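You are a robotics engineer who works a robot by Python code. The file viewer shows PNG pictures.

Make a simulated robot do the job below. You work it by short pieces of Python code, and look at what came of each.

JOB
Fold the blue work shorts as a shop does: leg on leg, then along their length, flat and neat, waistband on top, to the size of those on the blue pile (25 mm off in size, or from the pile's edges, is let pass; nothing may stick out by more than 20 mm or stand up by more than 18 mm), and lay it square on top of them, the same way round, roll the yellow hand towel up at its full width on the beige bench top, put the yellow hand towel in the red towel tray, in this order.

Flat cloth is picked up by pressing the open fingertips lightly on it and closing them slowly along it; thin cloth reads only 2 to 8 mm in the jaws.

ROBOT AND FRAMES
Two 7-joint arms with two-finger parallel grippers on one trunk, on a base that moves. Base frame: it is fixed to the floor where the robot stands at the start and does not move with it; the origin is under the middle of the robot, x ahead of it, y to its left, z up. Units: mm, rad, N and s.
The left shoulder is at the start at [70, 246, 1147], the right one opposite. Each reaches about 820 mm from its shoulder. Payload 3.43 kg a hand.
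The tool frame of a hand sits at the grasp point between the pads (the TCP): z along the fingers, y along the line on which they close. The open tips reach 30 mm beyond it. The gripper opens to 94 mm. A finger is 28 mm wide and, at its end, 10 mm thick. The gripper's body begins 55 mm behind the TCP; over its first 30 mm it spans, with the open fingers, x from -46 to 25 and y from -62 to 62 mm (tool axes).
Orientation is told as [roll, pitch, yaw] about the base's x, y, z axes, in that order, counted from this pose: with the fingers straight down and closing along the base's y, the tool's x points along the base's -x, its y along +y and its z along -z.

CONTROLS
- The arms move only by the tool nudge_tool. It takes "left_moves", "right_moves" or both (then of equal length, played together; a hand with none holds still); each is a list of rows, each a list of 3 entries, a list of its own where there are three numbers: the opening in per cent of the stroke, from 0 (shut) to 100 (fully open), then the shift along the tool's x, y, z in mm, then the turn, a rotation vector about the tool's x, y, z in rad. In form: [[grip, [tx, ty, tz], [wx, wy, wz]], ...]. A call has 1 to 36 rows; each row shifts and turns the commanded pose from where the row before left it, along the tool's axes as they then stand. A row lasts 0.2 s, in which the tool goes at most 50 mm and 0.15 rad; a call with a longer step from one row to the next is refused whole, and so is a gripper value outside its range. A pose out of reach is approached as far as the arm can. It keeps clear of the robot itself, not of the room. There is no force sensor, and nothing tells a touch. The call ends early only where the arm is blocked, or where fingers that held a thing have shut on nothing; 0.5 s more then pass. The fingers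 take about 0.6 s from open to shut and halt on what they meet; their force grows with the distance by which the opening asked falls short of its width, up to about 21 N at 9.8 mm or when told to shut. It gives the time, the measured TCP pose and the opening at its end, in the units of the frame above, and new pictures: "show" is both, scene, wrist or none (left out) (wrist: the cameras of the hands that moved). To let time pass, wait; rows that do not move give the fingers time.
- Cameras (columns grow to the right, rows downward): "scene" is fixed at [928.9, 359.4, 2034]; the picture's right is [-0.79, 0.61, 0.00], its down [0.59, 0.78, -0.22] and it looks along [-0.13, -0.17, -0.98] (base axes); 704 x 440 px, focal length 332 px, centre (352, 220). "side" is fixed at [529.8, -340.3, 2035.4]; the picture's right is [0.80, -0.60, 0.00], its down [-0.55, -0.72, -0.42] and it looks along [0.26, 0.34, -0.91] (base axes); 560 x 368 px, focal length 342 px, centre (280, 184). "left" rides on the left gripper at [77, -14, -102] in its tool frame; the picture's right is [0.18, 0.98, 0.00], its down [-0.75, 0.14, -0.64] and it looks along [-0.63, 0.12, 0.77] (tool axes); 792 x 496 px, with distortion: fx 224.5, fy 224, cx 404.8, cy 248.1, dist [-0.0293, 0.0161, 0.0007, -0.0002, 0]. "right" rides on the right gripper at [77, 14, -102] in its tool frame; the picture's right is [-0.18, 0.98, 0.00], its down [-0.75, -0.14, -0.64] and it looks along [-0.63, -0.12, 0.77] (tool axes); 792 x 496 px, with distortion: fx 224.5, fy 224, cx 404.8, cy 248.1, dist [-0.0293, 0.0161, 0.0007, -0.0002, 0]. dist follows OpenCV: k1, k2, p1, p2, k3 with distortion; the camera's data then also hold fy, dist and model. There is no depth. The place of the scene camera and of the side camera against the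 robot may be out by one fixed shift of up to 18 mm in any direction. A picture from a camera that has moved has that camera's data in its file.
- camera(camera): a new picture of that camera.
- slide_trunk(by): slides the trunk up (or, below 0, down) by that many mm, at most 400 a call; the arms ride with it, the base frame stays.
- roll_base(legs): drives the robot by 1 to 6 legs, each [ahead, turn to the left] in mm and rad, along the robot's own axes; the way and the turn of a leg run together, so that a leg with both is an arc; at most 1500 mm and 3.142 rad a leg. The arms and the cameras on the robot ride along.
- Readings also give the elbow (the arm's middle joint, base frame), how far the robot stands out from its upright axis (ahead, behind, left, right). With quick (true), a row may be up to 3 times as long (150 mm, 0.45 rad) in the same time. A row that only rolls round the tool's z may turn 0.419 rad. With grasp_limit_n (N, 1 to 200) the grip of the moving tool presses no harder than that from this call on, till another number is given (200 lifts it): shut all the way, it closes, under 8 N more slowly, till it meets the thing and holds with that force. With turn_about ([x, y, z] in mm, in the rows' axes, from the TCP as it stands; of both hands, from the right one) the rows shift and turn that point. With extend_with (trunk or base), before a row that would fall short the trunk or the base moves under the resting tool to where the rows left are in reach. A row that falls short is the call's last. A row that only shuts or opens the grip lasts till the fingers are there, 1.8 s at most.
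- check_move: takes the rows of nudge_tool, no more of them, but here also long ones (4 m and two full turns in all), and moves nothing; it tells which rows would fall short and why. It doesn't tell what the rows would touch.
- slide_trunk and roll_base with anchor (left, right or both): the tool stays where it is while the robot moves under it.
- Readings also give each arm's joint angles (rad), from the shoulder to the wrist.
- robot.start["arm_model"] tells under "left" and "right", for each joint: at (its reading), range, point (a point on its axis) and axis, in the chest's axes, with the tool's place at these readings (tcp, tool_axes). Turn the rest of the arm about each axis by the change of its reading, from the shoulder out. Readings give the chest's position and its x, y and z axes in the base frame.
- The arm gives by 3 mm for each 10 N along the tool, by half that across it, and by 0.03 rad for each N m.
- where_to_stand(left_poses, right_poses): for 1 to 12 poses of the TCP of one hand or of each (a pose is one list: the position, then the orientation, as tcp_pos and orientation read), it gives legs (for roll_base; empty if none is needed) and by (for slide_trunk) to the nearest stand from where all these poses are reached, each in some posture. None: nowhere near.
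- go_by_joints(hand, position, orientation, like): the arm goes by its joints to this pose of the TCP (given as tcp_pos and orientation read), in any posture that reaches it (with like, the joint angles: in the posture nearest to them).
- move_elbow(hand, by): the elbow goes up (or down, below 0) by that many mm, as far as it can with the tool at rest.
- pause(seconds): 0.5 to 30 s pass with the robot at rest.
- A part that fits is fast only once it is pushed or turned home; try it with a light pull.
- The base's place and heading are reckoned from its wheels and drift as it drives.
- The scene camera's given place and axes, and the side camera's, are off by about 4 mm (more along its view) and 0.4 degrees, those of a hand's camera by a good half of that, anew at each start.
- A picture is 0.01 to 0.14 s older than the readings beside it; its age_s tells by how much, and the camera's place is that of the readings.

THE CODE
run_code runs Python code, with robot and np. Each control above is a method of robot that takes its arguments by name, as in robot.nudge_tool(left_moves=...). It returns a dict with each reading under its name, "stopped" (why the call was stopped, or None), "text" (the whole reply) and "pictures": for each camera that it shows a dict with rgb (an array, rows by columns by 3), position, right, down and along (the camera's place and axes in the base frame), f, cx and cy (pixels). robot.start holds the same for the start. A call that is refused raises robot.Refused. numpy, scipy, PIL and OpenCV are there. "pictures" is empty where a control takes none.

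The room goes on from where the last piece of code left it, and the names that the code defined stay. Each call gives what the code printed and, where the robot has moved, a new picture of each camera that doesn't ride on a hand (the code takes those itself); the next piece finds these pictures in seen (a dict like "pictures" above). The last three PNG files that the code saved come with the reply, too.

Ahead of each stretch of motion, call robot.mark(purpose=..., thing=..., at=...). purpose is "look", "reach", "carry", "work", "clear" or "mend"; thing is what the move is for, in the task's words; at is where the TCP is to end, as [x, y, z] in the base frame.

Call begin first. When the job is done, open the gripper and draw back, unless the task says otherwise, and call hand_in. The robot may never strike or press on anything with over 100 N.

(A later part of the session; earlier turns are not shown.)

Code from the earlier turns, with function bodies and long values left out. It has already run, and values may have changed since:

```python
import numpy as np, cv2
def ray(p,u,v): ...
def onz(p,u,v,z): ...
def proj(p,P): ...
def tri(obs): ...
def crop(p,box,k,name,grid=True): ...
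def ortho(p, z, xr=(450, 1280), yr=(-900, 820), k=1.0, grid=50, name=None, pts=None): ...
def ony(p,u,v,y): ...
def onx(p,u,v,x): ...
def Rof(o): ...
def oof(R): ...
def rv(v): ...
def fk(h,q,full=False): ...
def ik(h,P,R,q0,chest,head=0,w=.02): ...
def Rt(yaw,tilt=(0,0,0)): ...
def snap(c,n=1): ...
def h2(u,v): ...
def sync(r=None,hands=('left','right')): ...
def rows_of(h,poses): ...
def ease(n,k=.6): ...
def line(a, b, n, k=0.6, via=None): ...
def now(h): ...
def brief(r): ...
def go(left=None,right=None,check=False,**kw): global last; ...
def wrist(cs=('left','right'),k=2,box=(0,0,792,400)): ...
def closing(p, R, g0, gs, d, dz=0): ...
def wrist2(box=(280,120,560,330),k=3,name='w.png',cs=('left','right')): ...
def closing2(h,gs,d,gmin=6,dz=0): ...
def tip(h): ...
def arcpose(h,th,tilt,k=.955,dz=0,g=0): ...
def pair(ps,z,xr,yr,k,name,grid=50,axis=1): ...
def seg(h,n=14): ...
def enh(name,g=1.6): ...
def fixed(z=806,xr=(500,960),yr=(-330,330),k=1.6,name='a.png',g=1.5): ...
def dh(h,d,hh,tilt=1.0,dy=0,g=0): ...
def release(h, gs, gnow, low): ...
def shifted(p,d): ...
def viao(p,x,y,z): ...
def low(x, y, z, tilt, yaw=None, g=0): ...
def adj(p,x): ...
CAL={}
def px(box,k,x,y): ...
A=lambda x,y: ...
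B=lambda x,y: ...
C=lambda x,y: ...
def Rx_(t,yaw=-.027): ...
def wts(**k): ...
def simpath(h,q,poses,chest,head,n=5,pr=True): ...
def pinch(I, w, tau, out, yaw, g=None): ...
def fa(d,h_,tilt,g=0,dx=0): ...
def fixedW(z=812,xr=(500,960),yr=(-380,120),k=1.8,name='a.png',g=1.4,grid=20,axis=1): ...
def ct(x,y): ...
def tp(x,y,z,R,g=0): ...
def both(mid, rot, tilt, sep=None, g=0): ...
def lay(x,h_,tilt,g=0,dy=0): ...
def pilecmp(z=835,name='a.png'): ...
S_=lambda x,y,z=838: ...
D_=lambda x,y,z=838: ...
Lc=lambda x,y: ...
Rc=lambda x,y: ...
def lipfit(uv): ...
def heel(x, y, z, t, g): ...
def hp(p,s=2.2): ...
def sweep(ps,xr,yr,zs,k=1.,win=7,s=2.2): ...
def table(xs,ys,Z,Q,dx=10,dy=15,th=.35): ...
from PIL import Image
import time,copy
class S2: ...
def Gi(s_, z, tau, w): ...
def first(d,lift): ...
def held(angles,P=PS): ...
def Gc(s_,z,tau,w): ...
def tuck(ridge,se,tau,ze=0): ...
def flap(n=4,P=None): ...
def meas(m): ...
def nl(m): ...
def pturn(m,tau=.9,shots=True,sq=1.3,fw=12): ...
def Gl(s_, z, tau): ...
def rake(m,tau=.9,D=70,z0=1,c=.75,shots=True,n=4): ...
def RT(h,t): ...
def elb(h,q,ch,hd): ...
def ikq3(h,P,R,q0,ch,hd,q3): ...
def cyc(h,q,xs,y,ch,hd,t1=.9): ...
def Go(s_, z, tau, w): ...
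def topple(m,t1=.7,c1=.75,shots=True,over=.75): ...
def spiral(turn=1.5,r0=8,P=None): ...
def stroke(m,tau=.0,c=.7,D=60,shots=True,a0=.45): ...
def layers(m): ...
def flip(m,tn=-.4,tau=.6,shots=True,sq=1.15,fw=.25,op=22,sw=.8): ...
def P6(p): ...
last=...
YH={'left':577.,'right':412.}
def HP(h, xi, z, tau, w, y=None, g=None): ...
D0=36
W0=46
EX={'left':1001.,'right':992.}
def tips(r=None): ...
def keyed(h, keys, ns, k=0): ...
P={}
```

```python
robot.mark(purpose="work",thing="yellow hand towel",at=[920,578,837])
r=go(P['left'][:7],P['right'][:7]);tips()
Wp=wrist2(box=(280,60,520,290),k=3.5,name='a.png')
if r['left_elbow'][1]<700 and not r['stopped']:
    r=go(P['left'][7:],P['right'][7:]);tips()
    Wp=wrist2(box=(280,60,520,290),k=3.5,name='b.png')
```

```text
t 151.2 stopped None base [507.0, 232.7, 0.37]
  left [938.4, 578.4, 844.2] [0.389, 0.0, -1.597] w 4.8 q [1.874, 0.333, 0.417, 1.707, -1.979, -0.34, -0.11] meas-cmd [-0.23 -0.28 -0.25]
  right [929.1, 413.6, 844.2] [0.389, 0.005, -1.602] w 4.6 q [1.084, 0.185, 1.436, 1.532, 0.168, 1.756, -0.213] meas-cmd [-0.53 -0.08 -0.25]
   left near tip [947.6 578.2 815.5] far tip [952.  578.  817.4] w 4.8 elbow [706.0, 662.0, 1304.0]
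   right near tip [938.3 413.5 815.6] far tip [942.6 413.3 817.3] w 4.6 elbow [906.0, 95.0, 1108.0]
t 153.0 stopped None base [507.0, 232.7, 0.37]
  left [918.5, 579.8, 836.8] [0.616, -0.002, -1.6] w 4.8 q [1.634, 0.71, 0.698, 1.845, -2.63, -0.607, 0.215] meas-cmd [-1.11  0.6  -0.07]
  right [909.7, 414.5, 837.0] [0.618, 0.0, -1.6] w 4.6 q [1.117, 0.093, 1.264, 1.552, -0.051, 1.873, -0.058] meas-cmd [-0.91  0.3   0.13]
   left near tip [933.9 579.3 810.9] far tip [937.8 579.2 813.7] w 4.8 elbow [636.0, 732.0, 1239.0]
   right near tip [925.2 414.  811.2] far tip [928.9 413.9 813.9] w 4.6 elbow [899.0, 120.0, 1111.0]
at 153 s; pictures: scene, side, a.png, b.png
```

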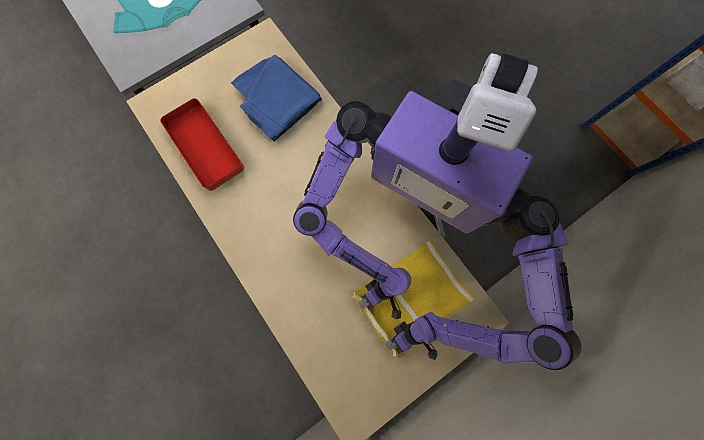

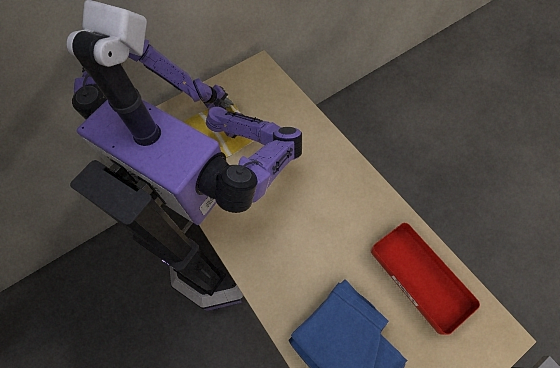

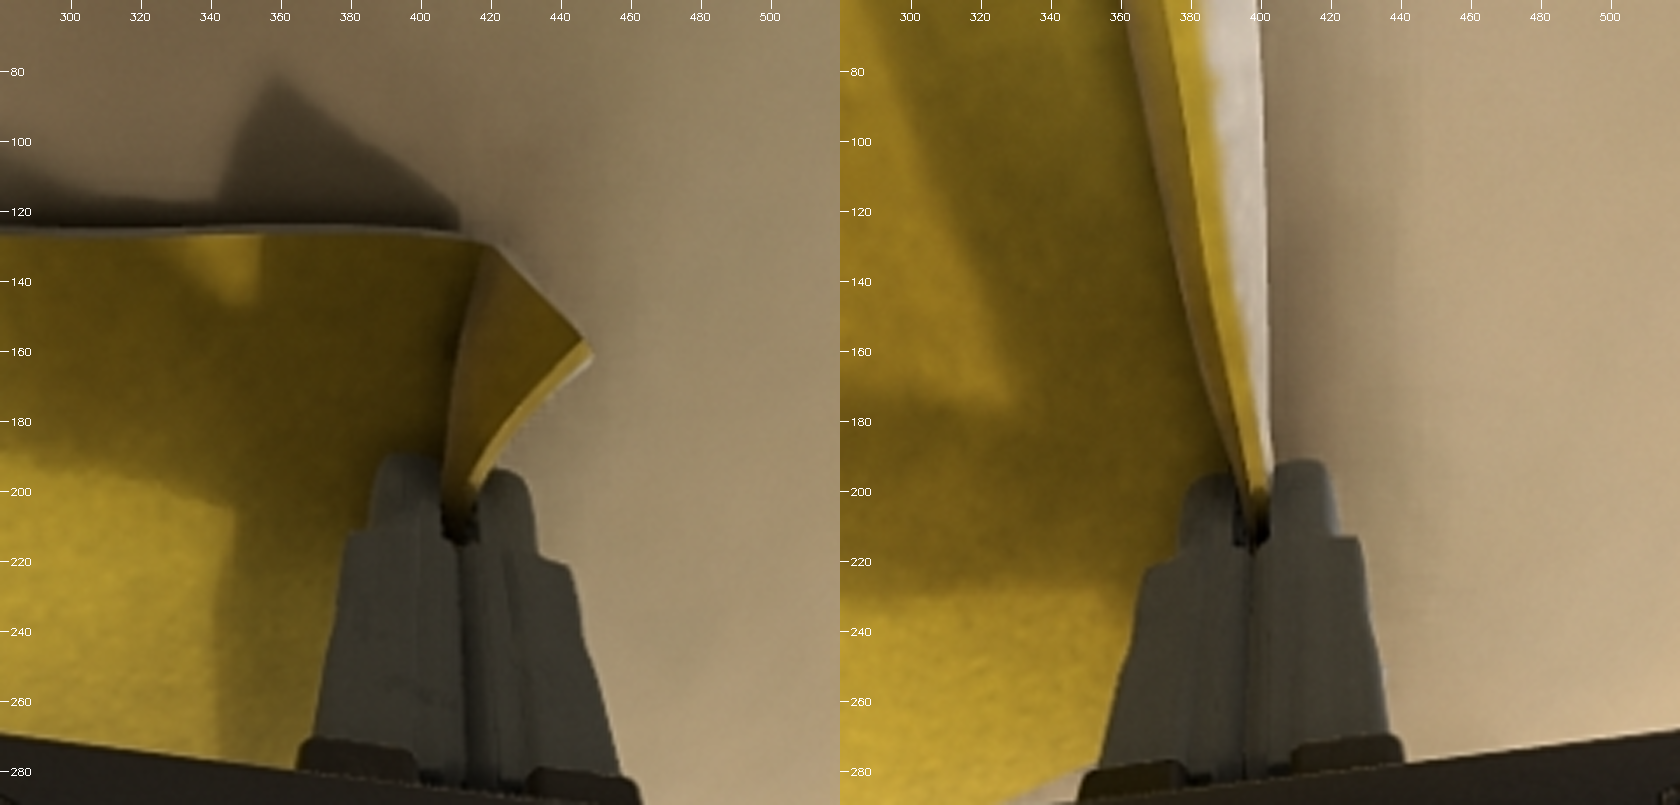

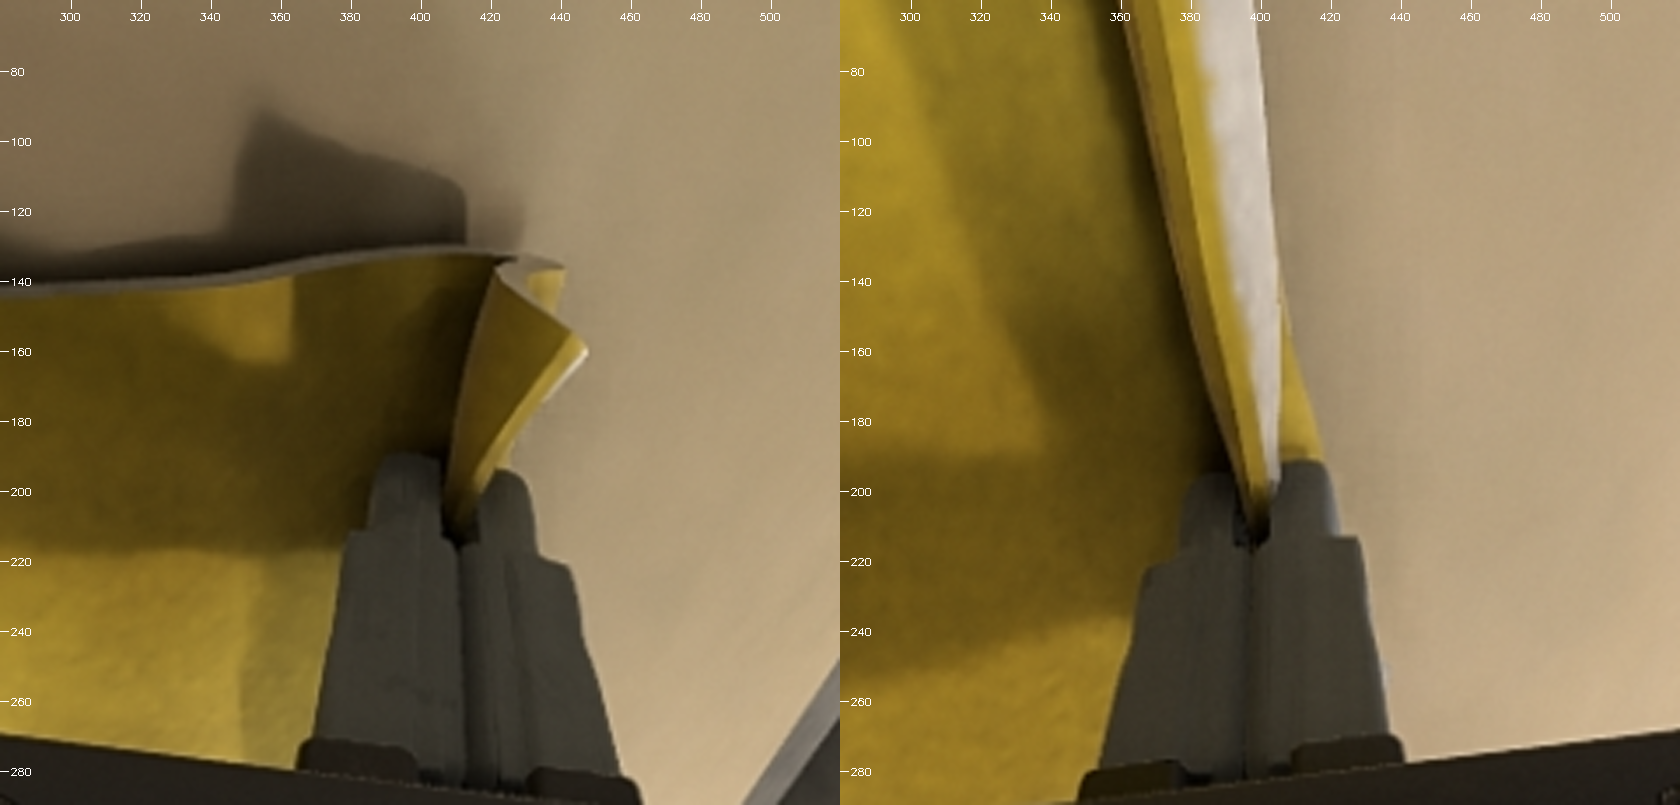

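```python
def side_view(p,y,xr,zr,k=8,name='a.png',g=.7,grid=10):
    xs=np.arange(xr[0],xr[1],1/k);zs=np.arange(zr[1],zr[0],-1/k);X,Z=np.meshgrid(xs,zs)
    uv=proj(p,np.stack([X,np.full_like(X,y),Z],-1)).astype(np.float32);im=cv2.remap(p['rgb'],uv[...,0],uv[...,1],cv2.INTER_CUBIC)
    im=np.uint8(255*(im/255.)**g);ov=im.copy()
    for x in range(int(np.ceil(xr[0]/grid))*grid,xr[1],grid):
        c=int((x-xr[0])*k);cv2.line(ov,(c,0),(c,im.shape[0]),(255,255,255),1)
    for z in range(int(np.ceil(zr[0]/grid))*grid,zr[1],grid):
        c=int((zr[1]-z)*k);cv2.line(ov,(0,c),(im.shape[1],c),(255,255,255),1)
    im=cv2.addWeighted(im,.85,ov,.15,0)
    for x in range(int(np.ceil(xr[0]/grid))*grid,xr[1],grid):cv2.putText(im,str(x),(int((x-xr[0])*k)-12,12),0,.4,(255,255,255),1)
    for z in range(int(np.ceil(zr[0]/grid))*grid,zr[1],grid):cv2.putText(im,str(z),(2,int((zr[1]-z)*k)-2),0,.4,(255,255,255),1)
    if name:Image.fromarray(im).save(name)
    return im
Wp={c:snap(c,8) for c in('left','right')};print(Wp['left']['position'],last['stands out'])
side_view(Wp['left'],627,(880,1010),(785,860),k=10,name='a.png')
Image.fromarray(np.hstack([Wp[c]['rgb'] for c in Wp])).save('b.png')
F=adj(snap('scene',8),CAL['scene']);crop(F,(300,240,640,420),5,'c.png')
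```

```text
[850.  659.9 911.9] [540.0, 270.0, 500.0, 310.0]
at 153 s; pictures: a.png, b.png, c.png
```

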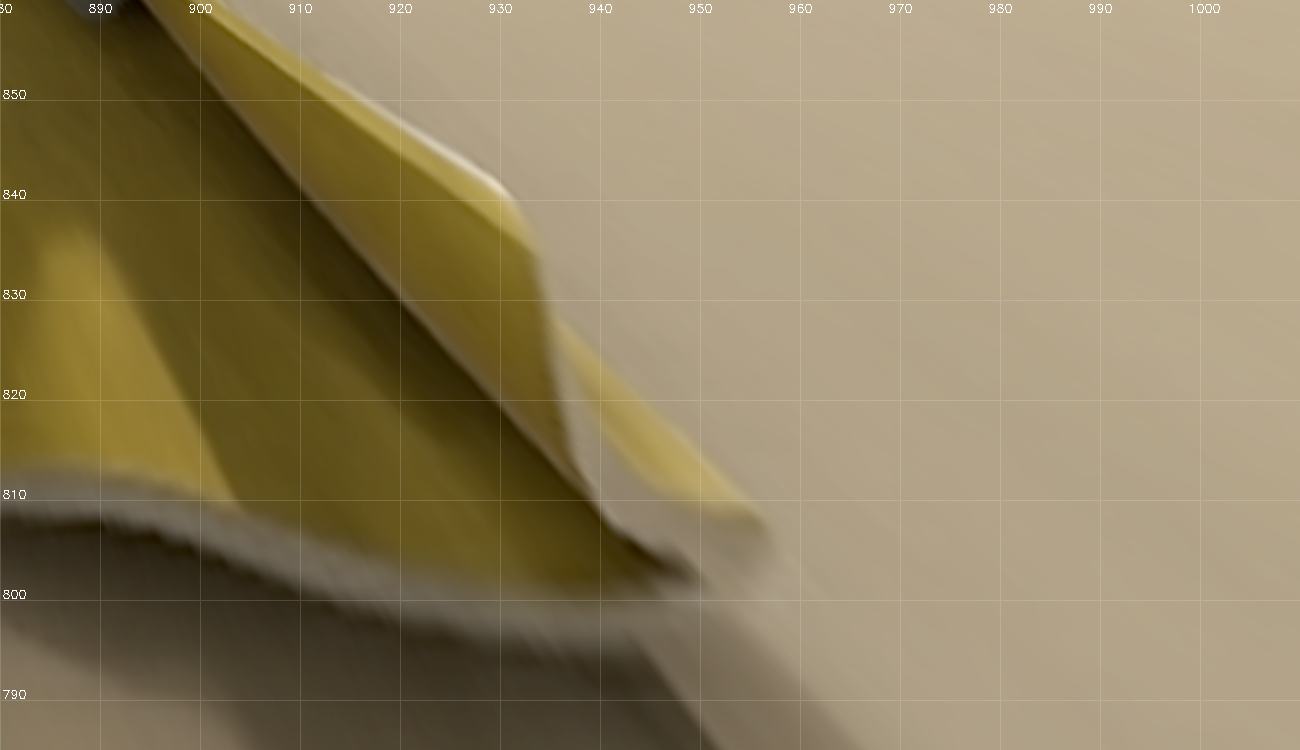

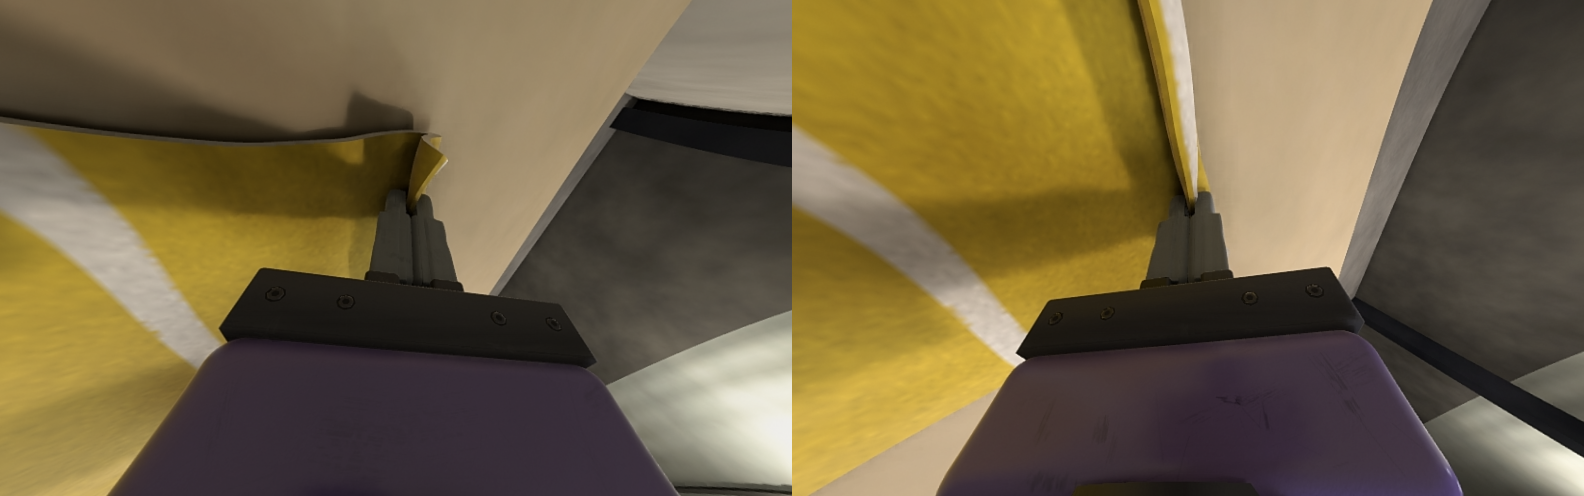

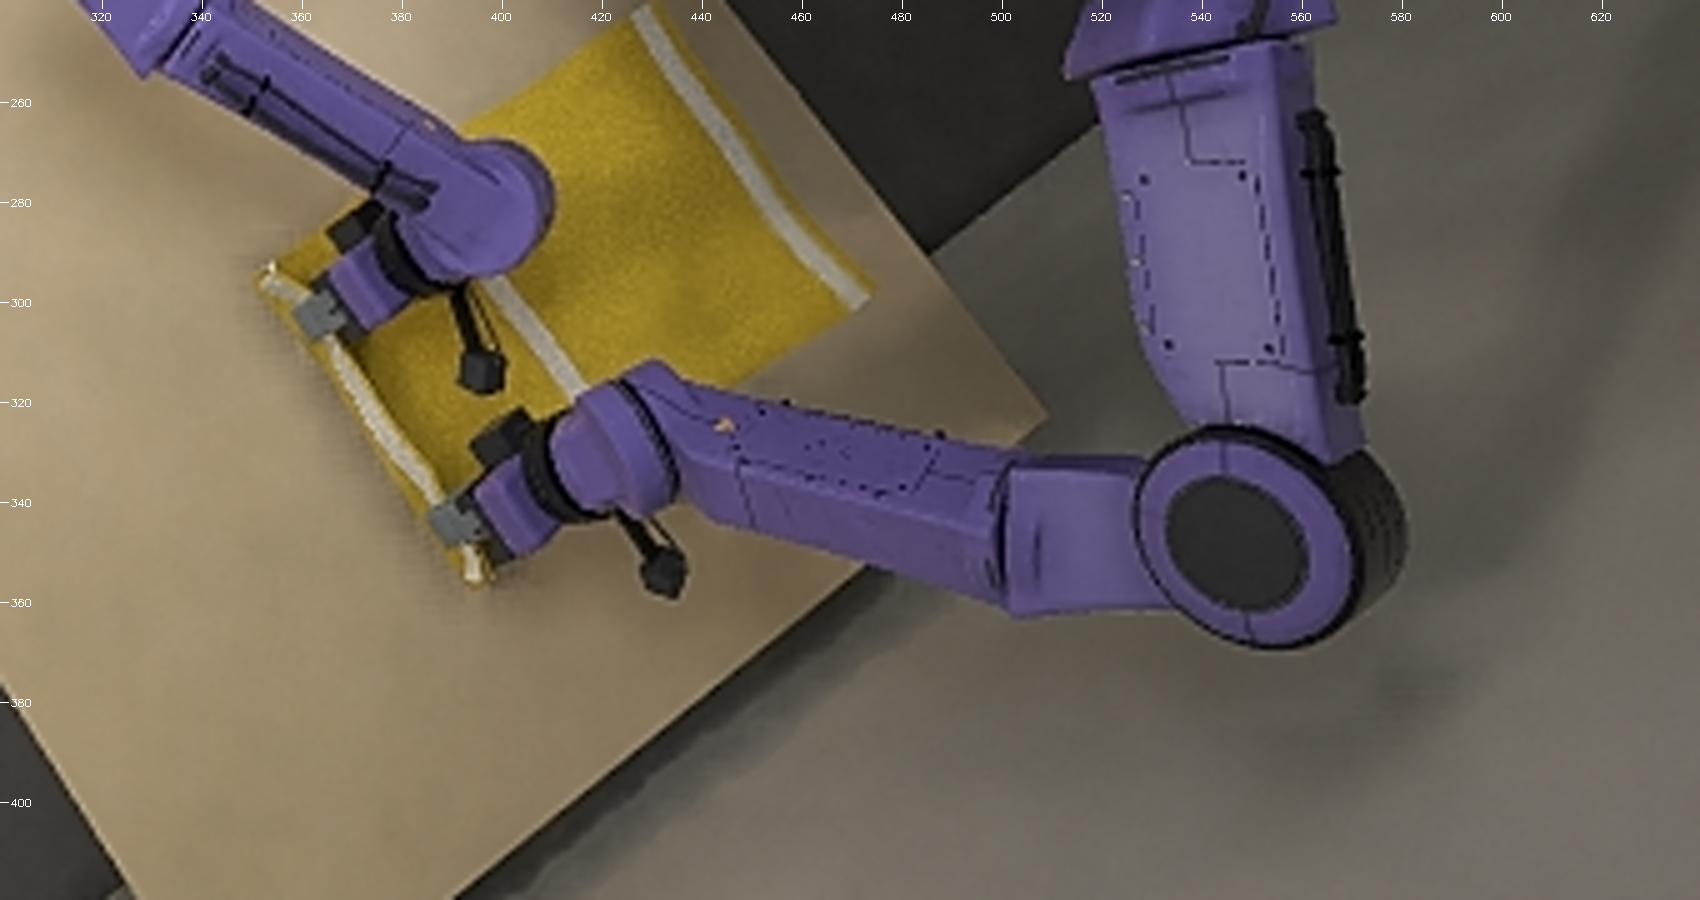

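```python
def HO(h,xo,z,tau,w,g=None):
    # pose from the pad tip of the far (trailing) finger
    return HP(h,xo-w*np.cos(tau),z-w*np.sin(tau),tau,w,g=g)
DX={'left':0.,'right':-9.}
P={h:[HO(h,938.5+DX[h],817,.54,10),HO(h,938+DX[h],818.5,.44,17),HO(h,937.5+DX[h],818.5,.33,24),HO(h,937+DX[h],817.5,.22,31)] for h in YH}
r=go(P['left'],P['right']);tips()
Wp=wrist2(box=(280,60,520,290),k=3.5,name='a.png')
Wp={c:snap(c,8) for c in('left','right')};side_view(Wp['left'],627,(880,1010),(785,860),k=8,name='b.png');
```

```text
t 155.2 stopped None base [507.0, 232.7, 0.37]
  left [914.7, 578.8, 843.3] [0.222, 0.0, -1.6] w 31.2 q [1.944, 0.208, 0.311, 1.703, -1.285, -0.304, -0.679] meas-cmd [-0.62 -0.51 -0.09]
  right [906.5, 413.5, 843.2] [0.223, 0.003, -1.6] w 31.2 q [1.058, 0.202, 1.497, 1.541, 0.312, 1.738, -0.269] meas-cmd [ 0.18 -0.81 -0.19]
   left near tip [906.1 579.1 810.6] far tip [936.5 578.2 817.5] w 31.2 elbow [721.0, 632.0, 1324.0]
   right near tip [897.9 413.8 810.5] far tip [928.3 412.9 817.4] w 31.2 elbow [905.0, 89.0, 1102.0]
at 155 s; pictures: scene, side, a.png, b.png
```

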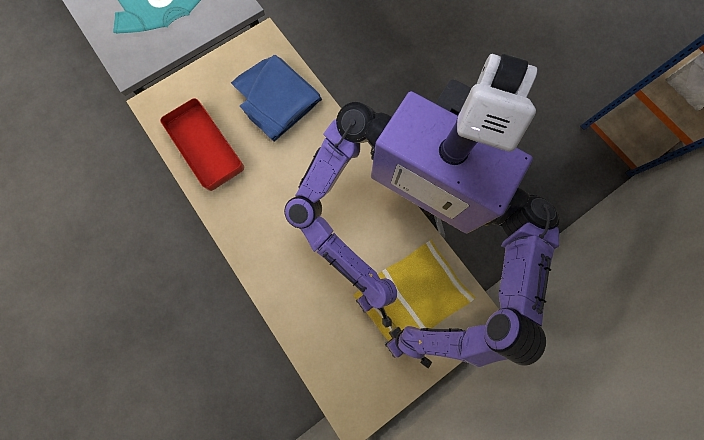

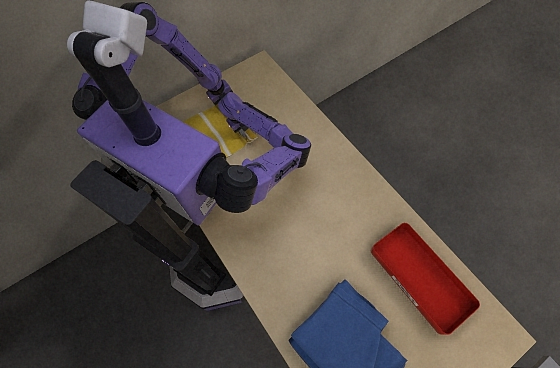

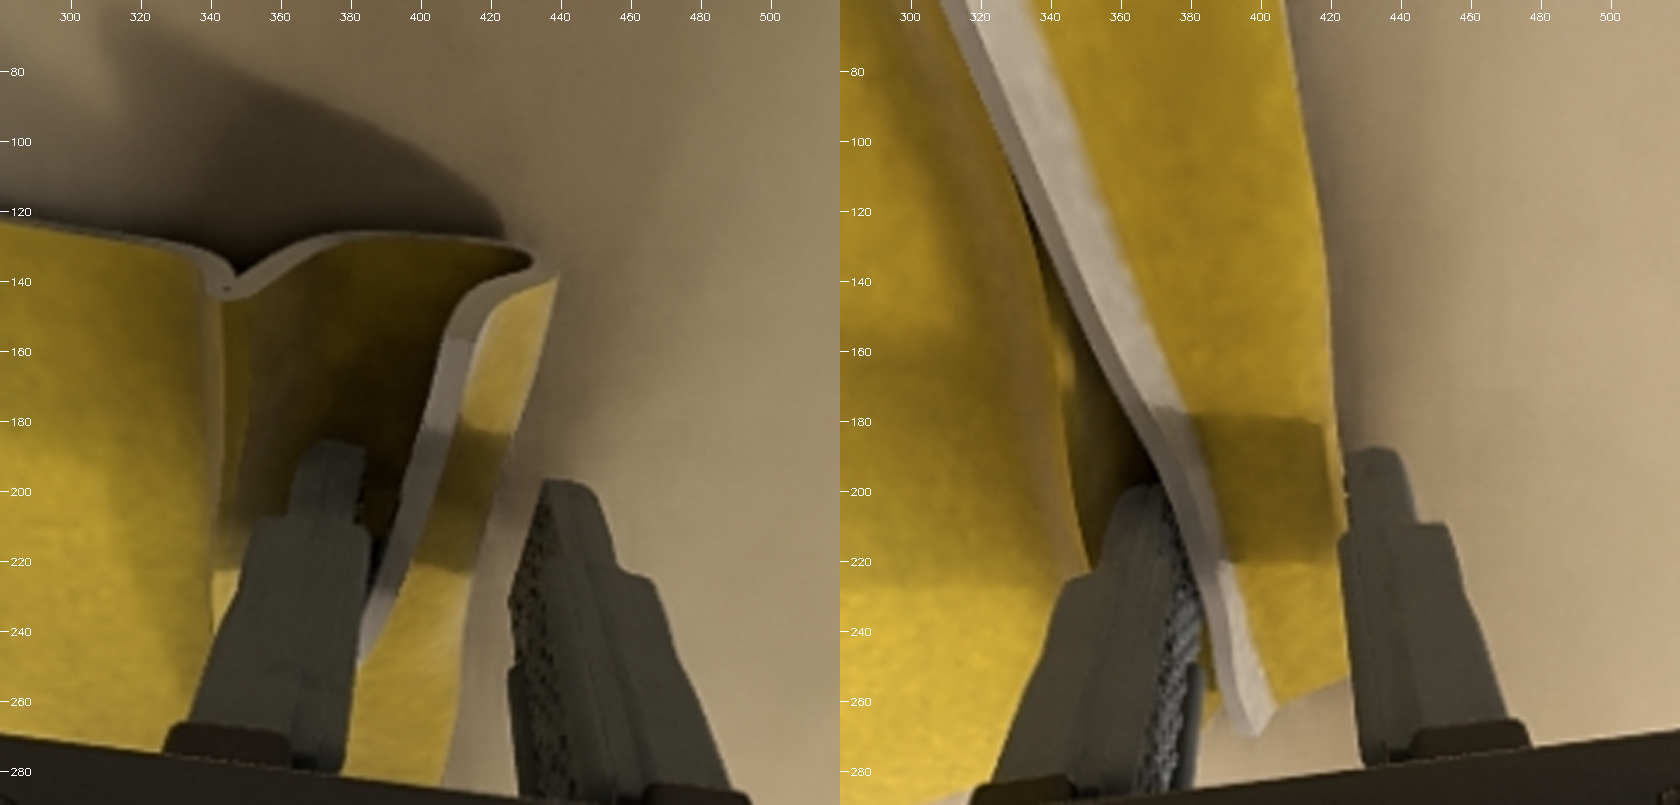

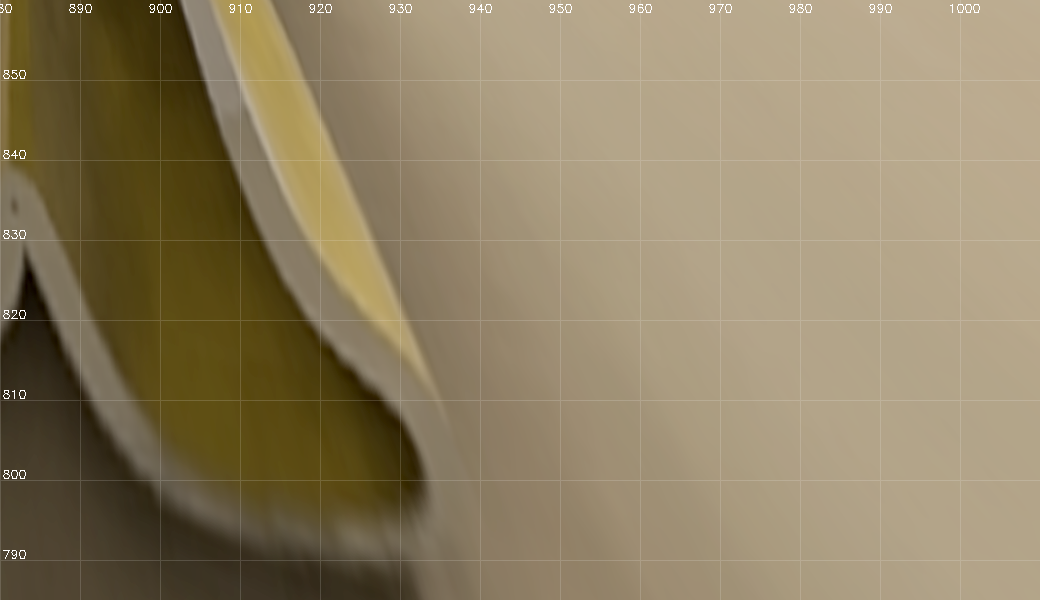

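```python
Wp={c:snap(c,10) for c in('left','right')}
ims=[]
for c in Wp:
    crop(Wp[c],(200,0,520,300),2.6,'/tmp/t.bmp');ims.append(np.uint8(255*(np.array(Image.open('/tmp/t.bmp'))/255.)**.7))
Image.fromarray(np.hstack(ims)).save('a.png')
F={c:adj(snap(c,10),CAL[c]) for c in('scene','side')}
pair([F['scene'],F['side'],Wp['left'],Wp['right']],803,(540,1020),(320,680),1.25,'b.png',grid=20)
for c in Wp:print(c,Wp[c]['position'])
```

```text
left [880.4 657.9 940. ]
right [900.5 489.3 945.5]
at 155 s; pictures: a.png, b.png
```

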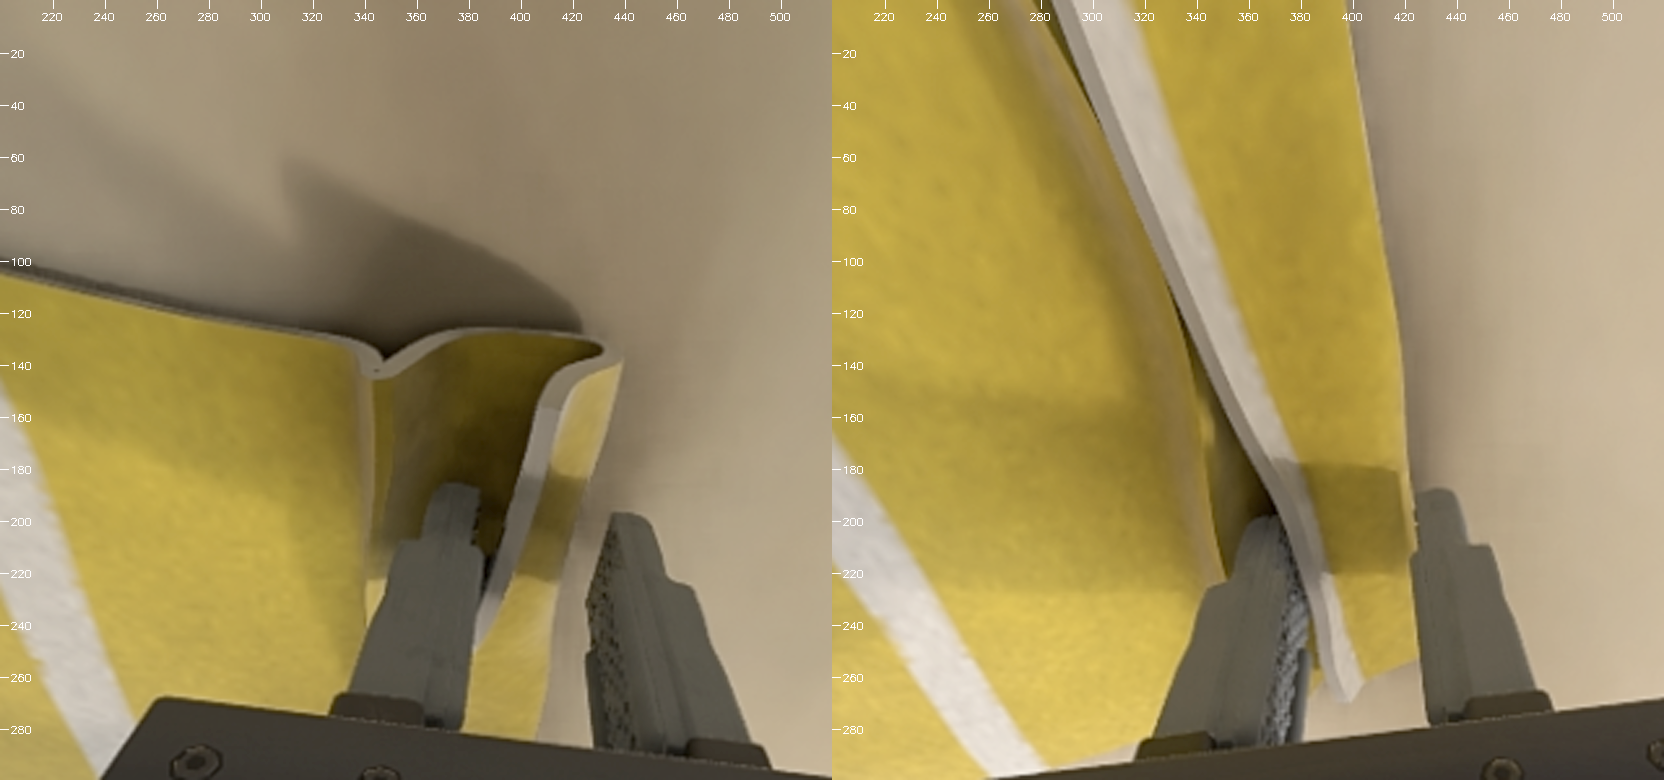

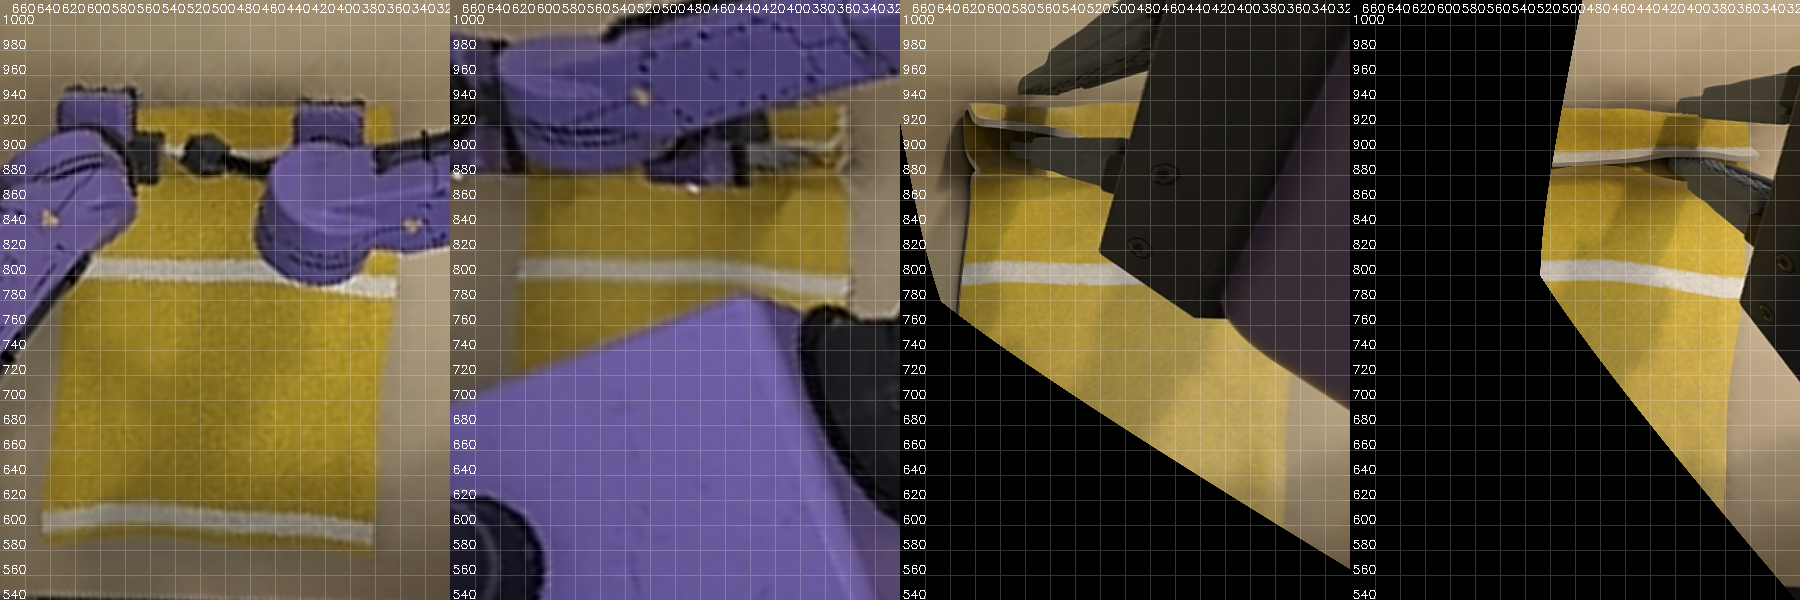

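```python
def held2(angles,P,N=27):
    m=S2(P,N=N);a=np.zeros(m.N-1);a[:len(angles)]=angles;x=np.r_[0,np.cumsum(np.exp(1j*a))*m.ds];x=x-x[-1]+425
    m.x=x[None]+1j*m.h[:,None]/2;return m
def mk(L): return [dict(h=h,Lb=Lb,pl=pl,ty=ty,mb=mb,mc=mc,mf=mf) for h,Lb,pl,ty,mb,mc,mf in L]
PS=mk([(3.5,12,0,1,.5,.6,1.2),(3.5,16,0,1,.5,.6,1.2),(3.5,20,0,1,.5,.6,1.2),(3.5,25,0,1,.5,.6,1.2),(3.5,16,.7,.3,.5,.6,1.2),(3.5,22,.7,.3,.5,.6,1.2),(3.5,22,.9,.8,.5,.6,1.2),(3.5,30,.8,.15,.5,.6,1.2)])
m=held2([1.35,-1.35],PS);c=m.x[0,2].real+1.5
m.g=Gi(c,3,-.04,11);m.move(Gi(c,3,-.04,6),.2);m.shot()
m.move(Gi(c-1+12,16,.28,6),.6);m.shot();m.move(Gi(c+30,11,.62,6),.6);m.move(m.g,.2);m.shot()
for s_,z,t,w in((27,17,.54,10),(27.5,18.5,.44,17),(28,18.5,.33,24),(28.5,17.5,.22,31)):
    m.move(Go(c+s_,z,t,w),.2);m.shot()
m.move(m.g,.4);m.shot();m.draw('a.png',x0=10,W=130)
```

```text
at 155 s; pictures: a.png
```

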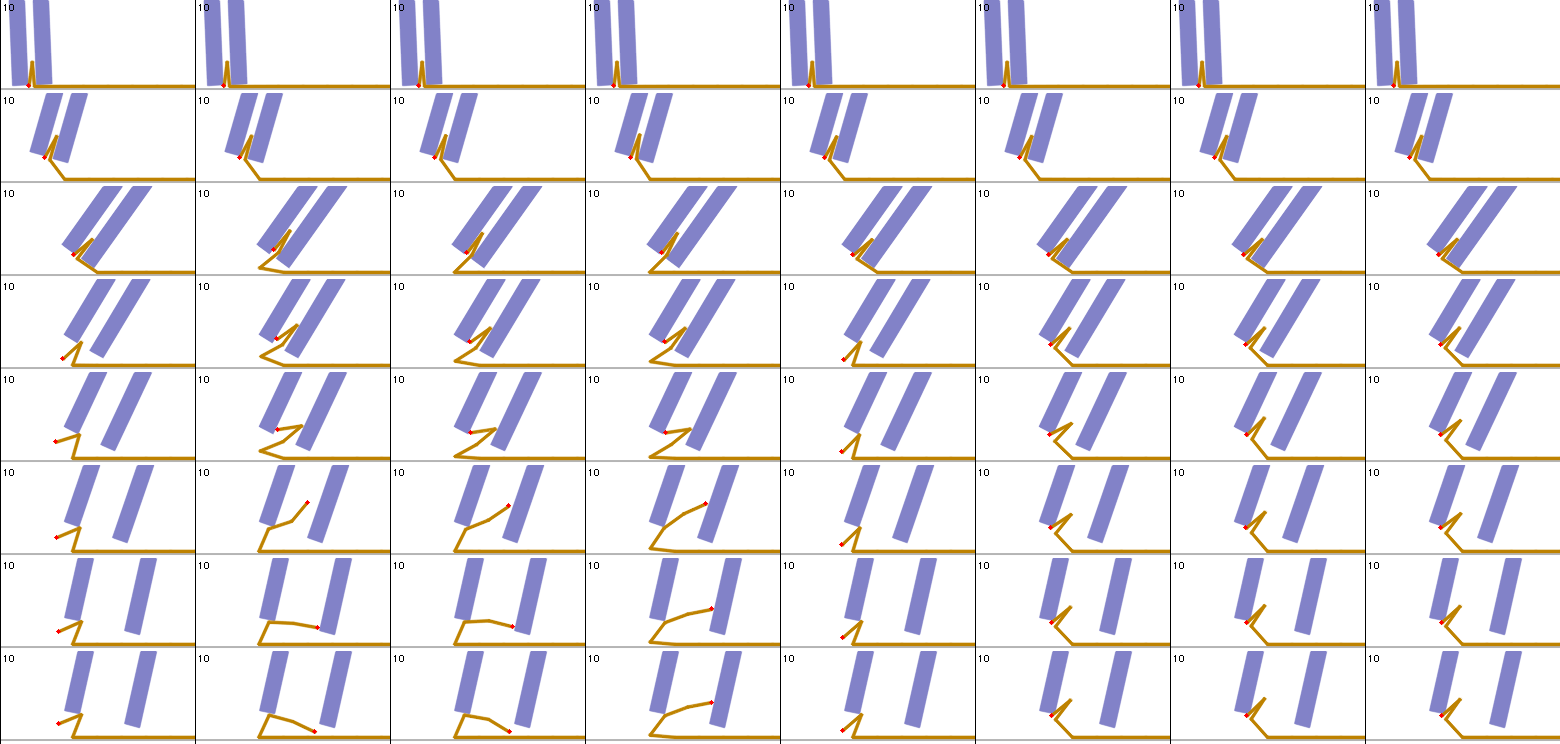

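```python
class S3(S2):
    def __init__(s,P,L=425,N=27):
        S2.__init__(s,P,L,N);s.sl=np.array([p.get('sl',0) for p in P],float)[:,None]
        s.si=np.minimum(np.arange((N-1)*4+1)//4,N-2);s.sw=np.arange((N-1)*4+1)/4-s.si;s.UF=np.zeros((2,s.B,len(s.si)))
        s.imp=(.02*np.sin(np.arange(N-2)*1.3))[None]
    def move(s,G,T,dt=3e-4):
        G=np.broadcast_to(np.array(G,float),(s.B,4));n=max(1,int(T/dt));dg=(G-s.g)/n;B,N=s.B,s.N;K=1.5e6;C=350.;M=B*N
        for it in range(n):
            if it%20==0:s.pairs()
            s.g=s.g+dg;x=s.x;v=s.v
            e=x[:,1:]-x[:,:-1];l=np.abs(e);t=e/l;dv=(v[:,1:]-v[:,:-1])*t.conj()
            q=t[:,1:]*t[:,:-1].conj();th=np.angle(q);w=dv.imag/l
            if hasattr(s,'th'): th=s.th+(th-s.th+np.pi)%(2*np.pi)-np.pi
            s.th=th
            s.tp=np.clip(s.tp,th-s.ty,th+s.ty);Mo=s.ke*((1-s.sl)*th+s.sl*q.imag-s.imp)+s.kp*(th-s.tp)+s.kd*(w[:,1:]-w[:,:-1])
            Q=np.zeros((B,N-1));Q[:,1:]+=Mo;Q[:,:-1]-=Mo
            fe=t*(K*(l-s.ds)+C*dv.real+1j*Q/l);F=-9810j-8*v;F[:,:-1]+=fe;F[:,1:]-=fe
            pen=s.h[:,None]/2-x.imag;fn=np.maximum(K*pen-C*v.imag,0)*(pen>0);lim=s.mb[:,None]*fn
            s.ub=np.clip(s.ub+v.real*dt*K*.3,-lim,lim);F+=1j*fn-np.clip(s.ub+C*.3*v.real,-lim,lim)
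            if len(s.I):
                xf=x.ravel();vf=v.ravel();a=xf[s.J];ee=xf[s.J+1]-a;p=xf[s.I]-a;u=np.clip((p/ee).real,0,1);d=p-u*ee;dl=np.abs(d)+1e-9;nn=d/dl
                vr=(vf[s.I]-vf[s.J]*(1-u)-vf[s.J+1]*u)*nn.conj();pen=s.ph-dl;fn=np.maximum(K*.5*pen-C*.3*vr.real,0)*(pen>0);lim=s.pm*fn
                s.pu=np.clip(s.pu+vr.imag*dt*K*.15,-lim,lim);f=nn*(fn-1j*np.clip(s.pu+C*.15*vr.imag,-lim,lim))
                ii=np.r_[s.I,s.J,s.J+1];ff=np.r_[f,-f*(1-u),-f*u];F+=(np.bincount(ii,ff.real,M)+1j*np.bincount(ii,ff.imag,M)).reshape(B,N)
            rot=np.exp(-1j*s.g[:,2:3]);c=s.g[:,0:1]+1j*s.g[:,1:2]
            xs=x[:,s.si]+e[:,s.si]*s.sw;q=(xs-c)*rot.conj()
            for k,sg in enumerate((-1,1)):
                qx=q.real-sg*(s.g[:,3:4]/2+5);qy=q.imag-42
                b,j=np.nonzero((np.abs(qx)<8)&(np.abs(qy)<45))
                old=s.UF[k][b,j];s.UF[k][:]=0
                if len(b)==0:continue
                qx=qx[b,j];qy=qy[b,j];ax=np.abs(qx)-4;ay=np.abs(qy)-41;o=np.maximum(ax,0)*np.sign(qx)+1j*np.maximum(ay,0)*np.sign(qy);ol=np.abs(o)
                nl=np.where(ol>0,o/(ol+1e-12),np.where(ax>ay,np.sign(qx),1j*np.sign(qy)));pen=s.h[b]/2-(ol+np.minimum(np.maximum(ax,ay),0)-1);nn=nl*rot[b,0]
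                i0=s.si[j];u=s.sw[j];vg=(dg[b,0]+1j*dg[b,1]-1j*dg[b,2]*(xs[b,j]-c[b,0])+sg*dg[b,3]/2*rot[b,0])/dt
                vr=(v[b,i0]*(1-u)+v[b,i0+1]*u-vg)*nn.conj();fn=np.maximum(K*.3*pen-C*.2*vr.real,0)*(pen>0);lim=s.mf[b]*fn
                uu=np.clip(old+vr.imag*dt*K*.15,-lim,lim);s.UF[k][b,j]=uu;f=nn*(fn-1j*np.clip(uu+C*.1*vr.imag,-lim,lim))
                ii=np.r_[b*N+i0,b*N+i0+1];ff=np.r_[f*(1-u),f*u];F+=(np.bincount(ii,ff.real,M)+1j*np.bincount(ii,ff.imag,M)).reshape(B,N)
            s.v=v+F*dt;s.x=x+s.v*dt
        s.g=G.copy()
    def turns(s): return np.round(s.th.sum(1)/2/np.pi,2)
def mk(L): return [dict(zip(('h','Lb','pl','ty','sl','mb','mc','mf'),l)) for l in L]
PS=mk([(3.5,13,0,1,0,.5,.6,1.2),(3.5,16,0,1,0,.4,.8,1.2),(3.5,19,0,1,0,.6,.5,.9),(3.5,22,0,1,0,.5,.6,1.2),(3.5,18,0,1,1,.5,.6,1.2),(3.5,22,0,1,.7,.5,.6,1.2),(3.5,20,.4,.3,0,.5,.6,1.2),(3.5,22,.6,.2,0,.4,.8,1.0)])
def flap3(n,P=None,N=27):
    m=S3(P or PS,N=N);a=np.zeros(m.N-1);a[:n+1]=[-3.14-.6/n]*n+[-1.9];x=np.r_[0,np.cumsum(np.exp(1j*a))*m.ds];x=x-x[-1]+425
    m.x=x[None]+1j*m.h[:,None]/2;m.move(m.g,.8);m.shot();return m
fr=[]
for n in(2,3,4,5): m=flap3(n);fr+=m.frames
m.draw('a.png',fr=fr,follow=True)
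import os;print(os.cpu_count())
```

```text
2
at 155 s; pictures: a.png
```

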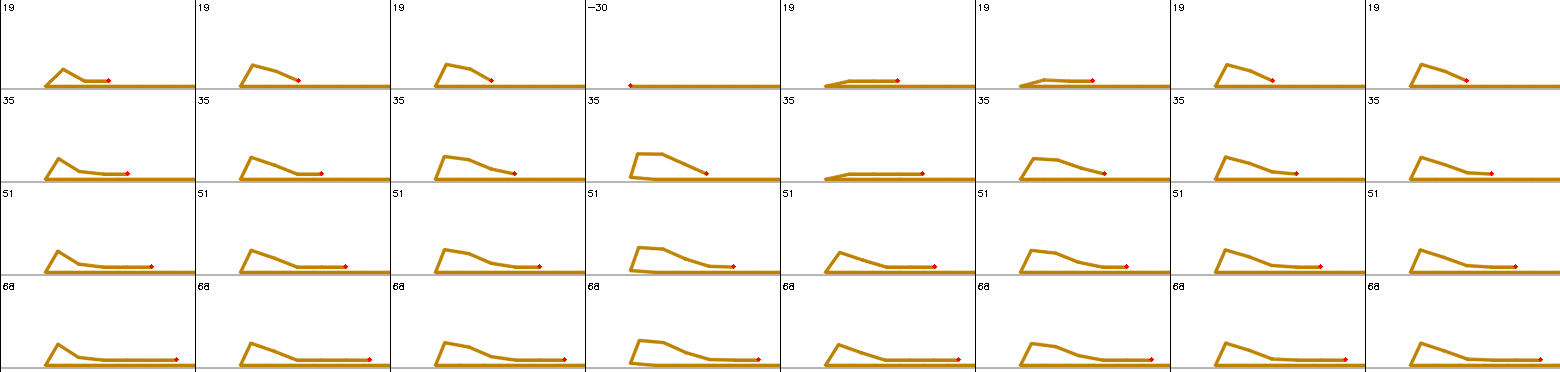

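```python
def meas(m):
    out=[]
    for b in range(m.B):
        x=m.x[b];i0=np.argmin(np.where(np.arange(m.N)>=0,x.real-1e-3*np.arange(m.N),0));r=x[:i0+1]
        out.append((x.real.min()-m.h[b]/2,r.real.max()+m.h[b]/2,x[:i0+2].imag.max()+m.h[b]/2,m.N-1-i0))
    return np.array(out).T
def flipL(m,wn,H=14,D=18,tau=.6,ze=12,gap=2,op=25,sweep=25,shots=True,zo=None,back=0,cs=0):
    r,f,top,k=meas(m);h=m.h;W=f-r;s=f+gap;w0=W+gap+8;tf=lambda w:-np.arcsin(np.minimum(2.2/w,.1))
    m.g=Gi(s,top+8,tf(w0),w0);m.move(Gi(s,h-1,tf(w0),w0),.15)
    s=s-cs;m.move(Gi(s,h-1,tf(wn+0*h),wn),.7)
    if shots:m.shot()
    m.move(Gi(s+D*.2-back,h+H,tau*.4,wn),.3);m.move(Gi(s+D-back,h+ze,tau,wn),.35)
    if shots:m.shot()
    o=s+D-back-wn*np.cos(tau);z=h+ze+wn*np.sin(tau);zo=z if zo is None else zo+0*z
    m.move(Go(o+sweep*.3,z,tau*.4,wn+op),.4)
    if shots:m.shot()
    m.move(Go(o+sweep,zo,0,wn+op),.3);m.move(Go(o+sweep+5,55,0,wn+op),.2);m.move(m.g,.35);m.shot()
m0=flap3(2);fr=[]
for kw in(dict(H=12,D=14,ze=12,sweep=20),dict(H=22,D=28,ze=14,sweep=20),dict(H=14,D=16,ze=10,tau=.9,sweep=12,op=30)):
    m=copy.deepcopy(m0);m.frames=[];flipL(m,8,**kw);fr+=m.frames;print(m.turns(),meas(m)[0].round(),m.x[:,-1].real.round())
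m.draw('a.png',fr=fr,follow=True)
```

```text
[ 1.    0.5   0.5  -0.    0.5   0.5   0.52  0.55] [ 99. 101. 104.  -2. 111.  94. 101.  84.] [460. 463. 461. 425. 472. 472. 462. 462.]
[ 0.5   0.5   0.5  -0.    0.5   0.66  0.5   1.  ] [ 83. 115. 112.  -2. 112. 138. 116. 118.] [461. 464. 462. 425. 474. 473. 463. 463.]
[ 1.    0.6   0.57 -0.    0.57  0.5   0.59  0.6 ] [108. 108.  98.  17. 113. 114. 104. 108.] [469. 487. 476. 443. 492. 492. 482. 486.]
at 155 s; pictures: a.png
```

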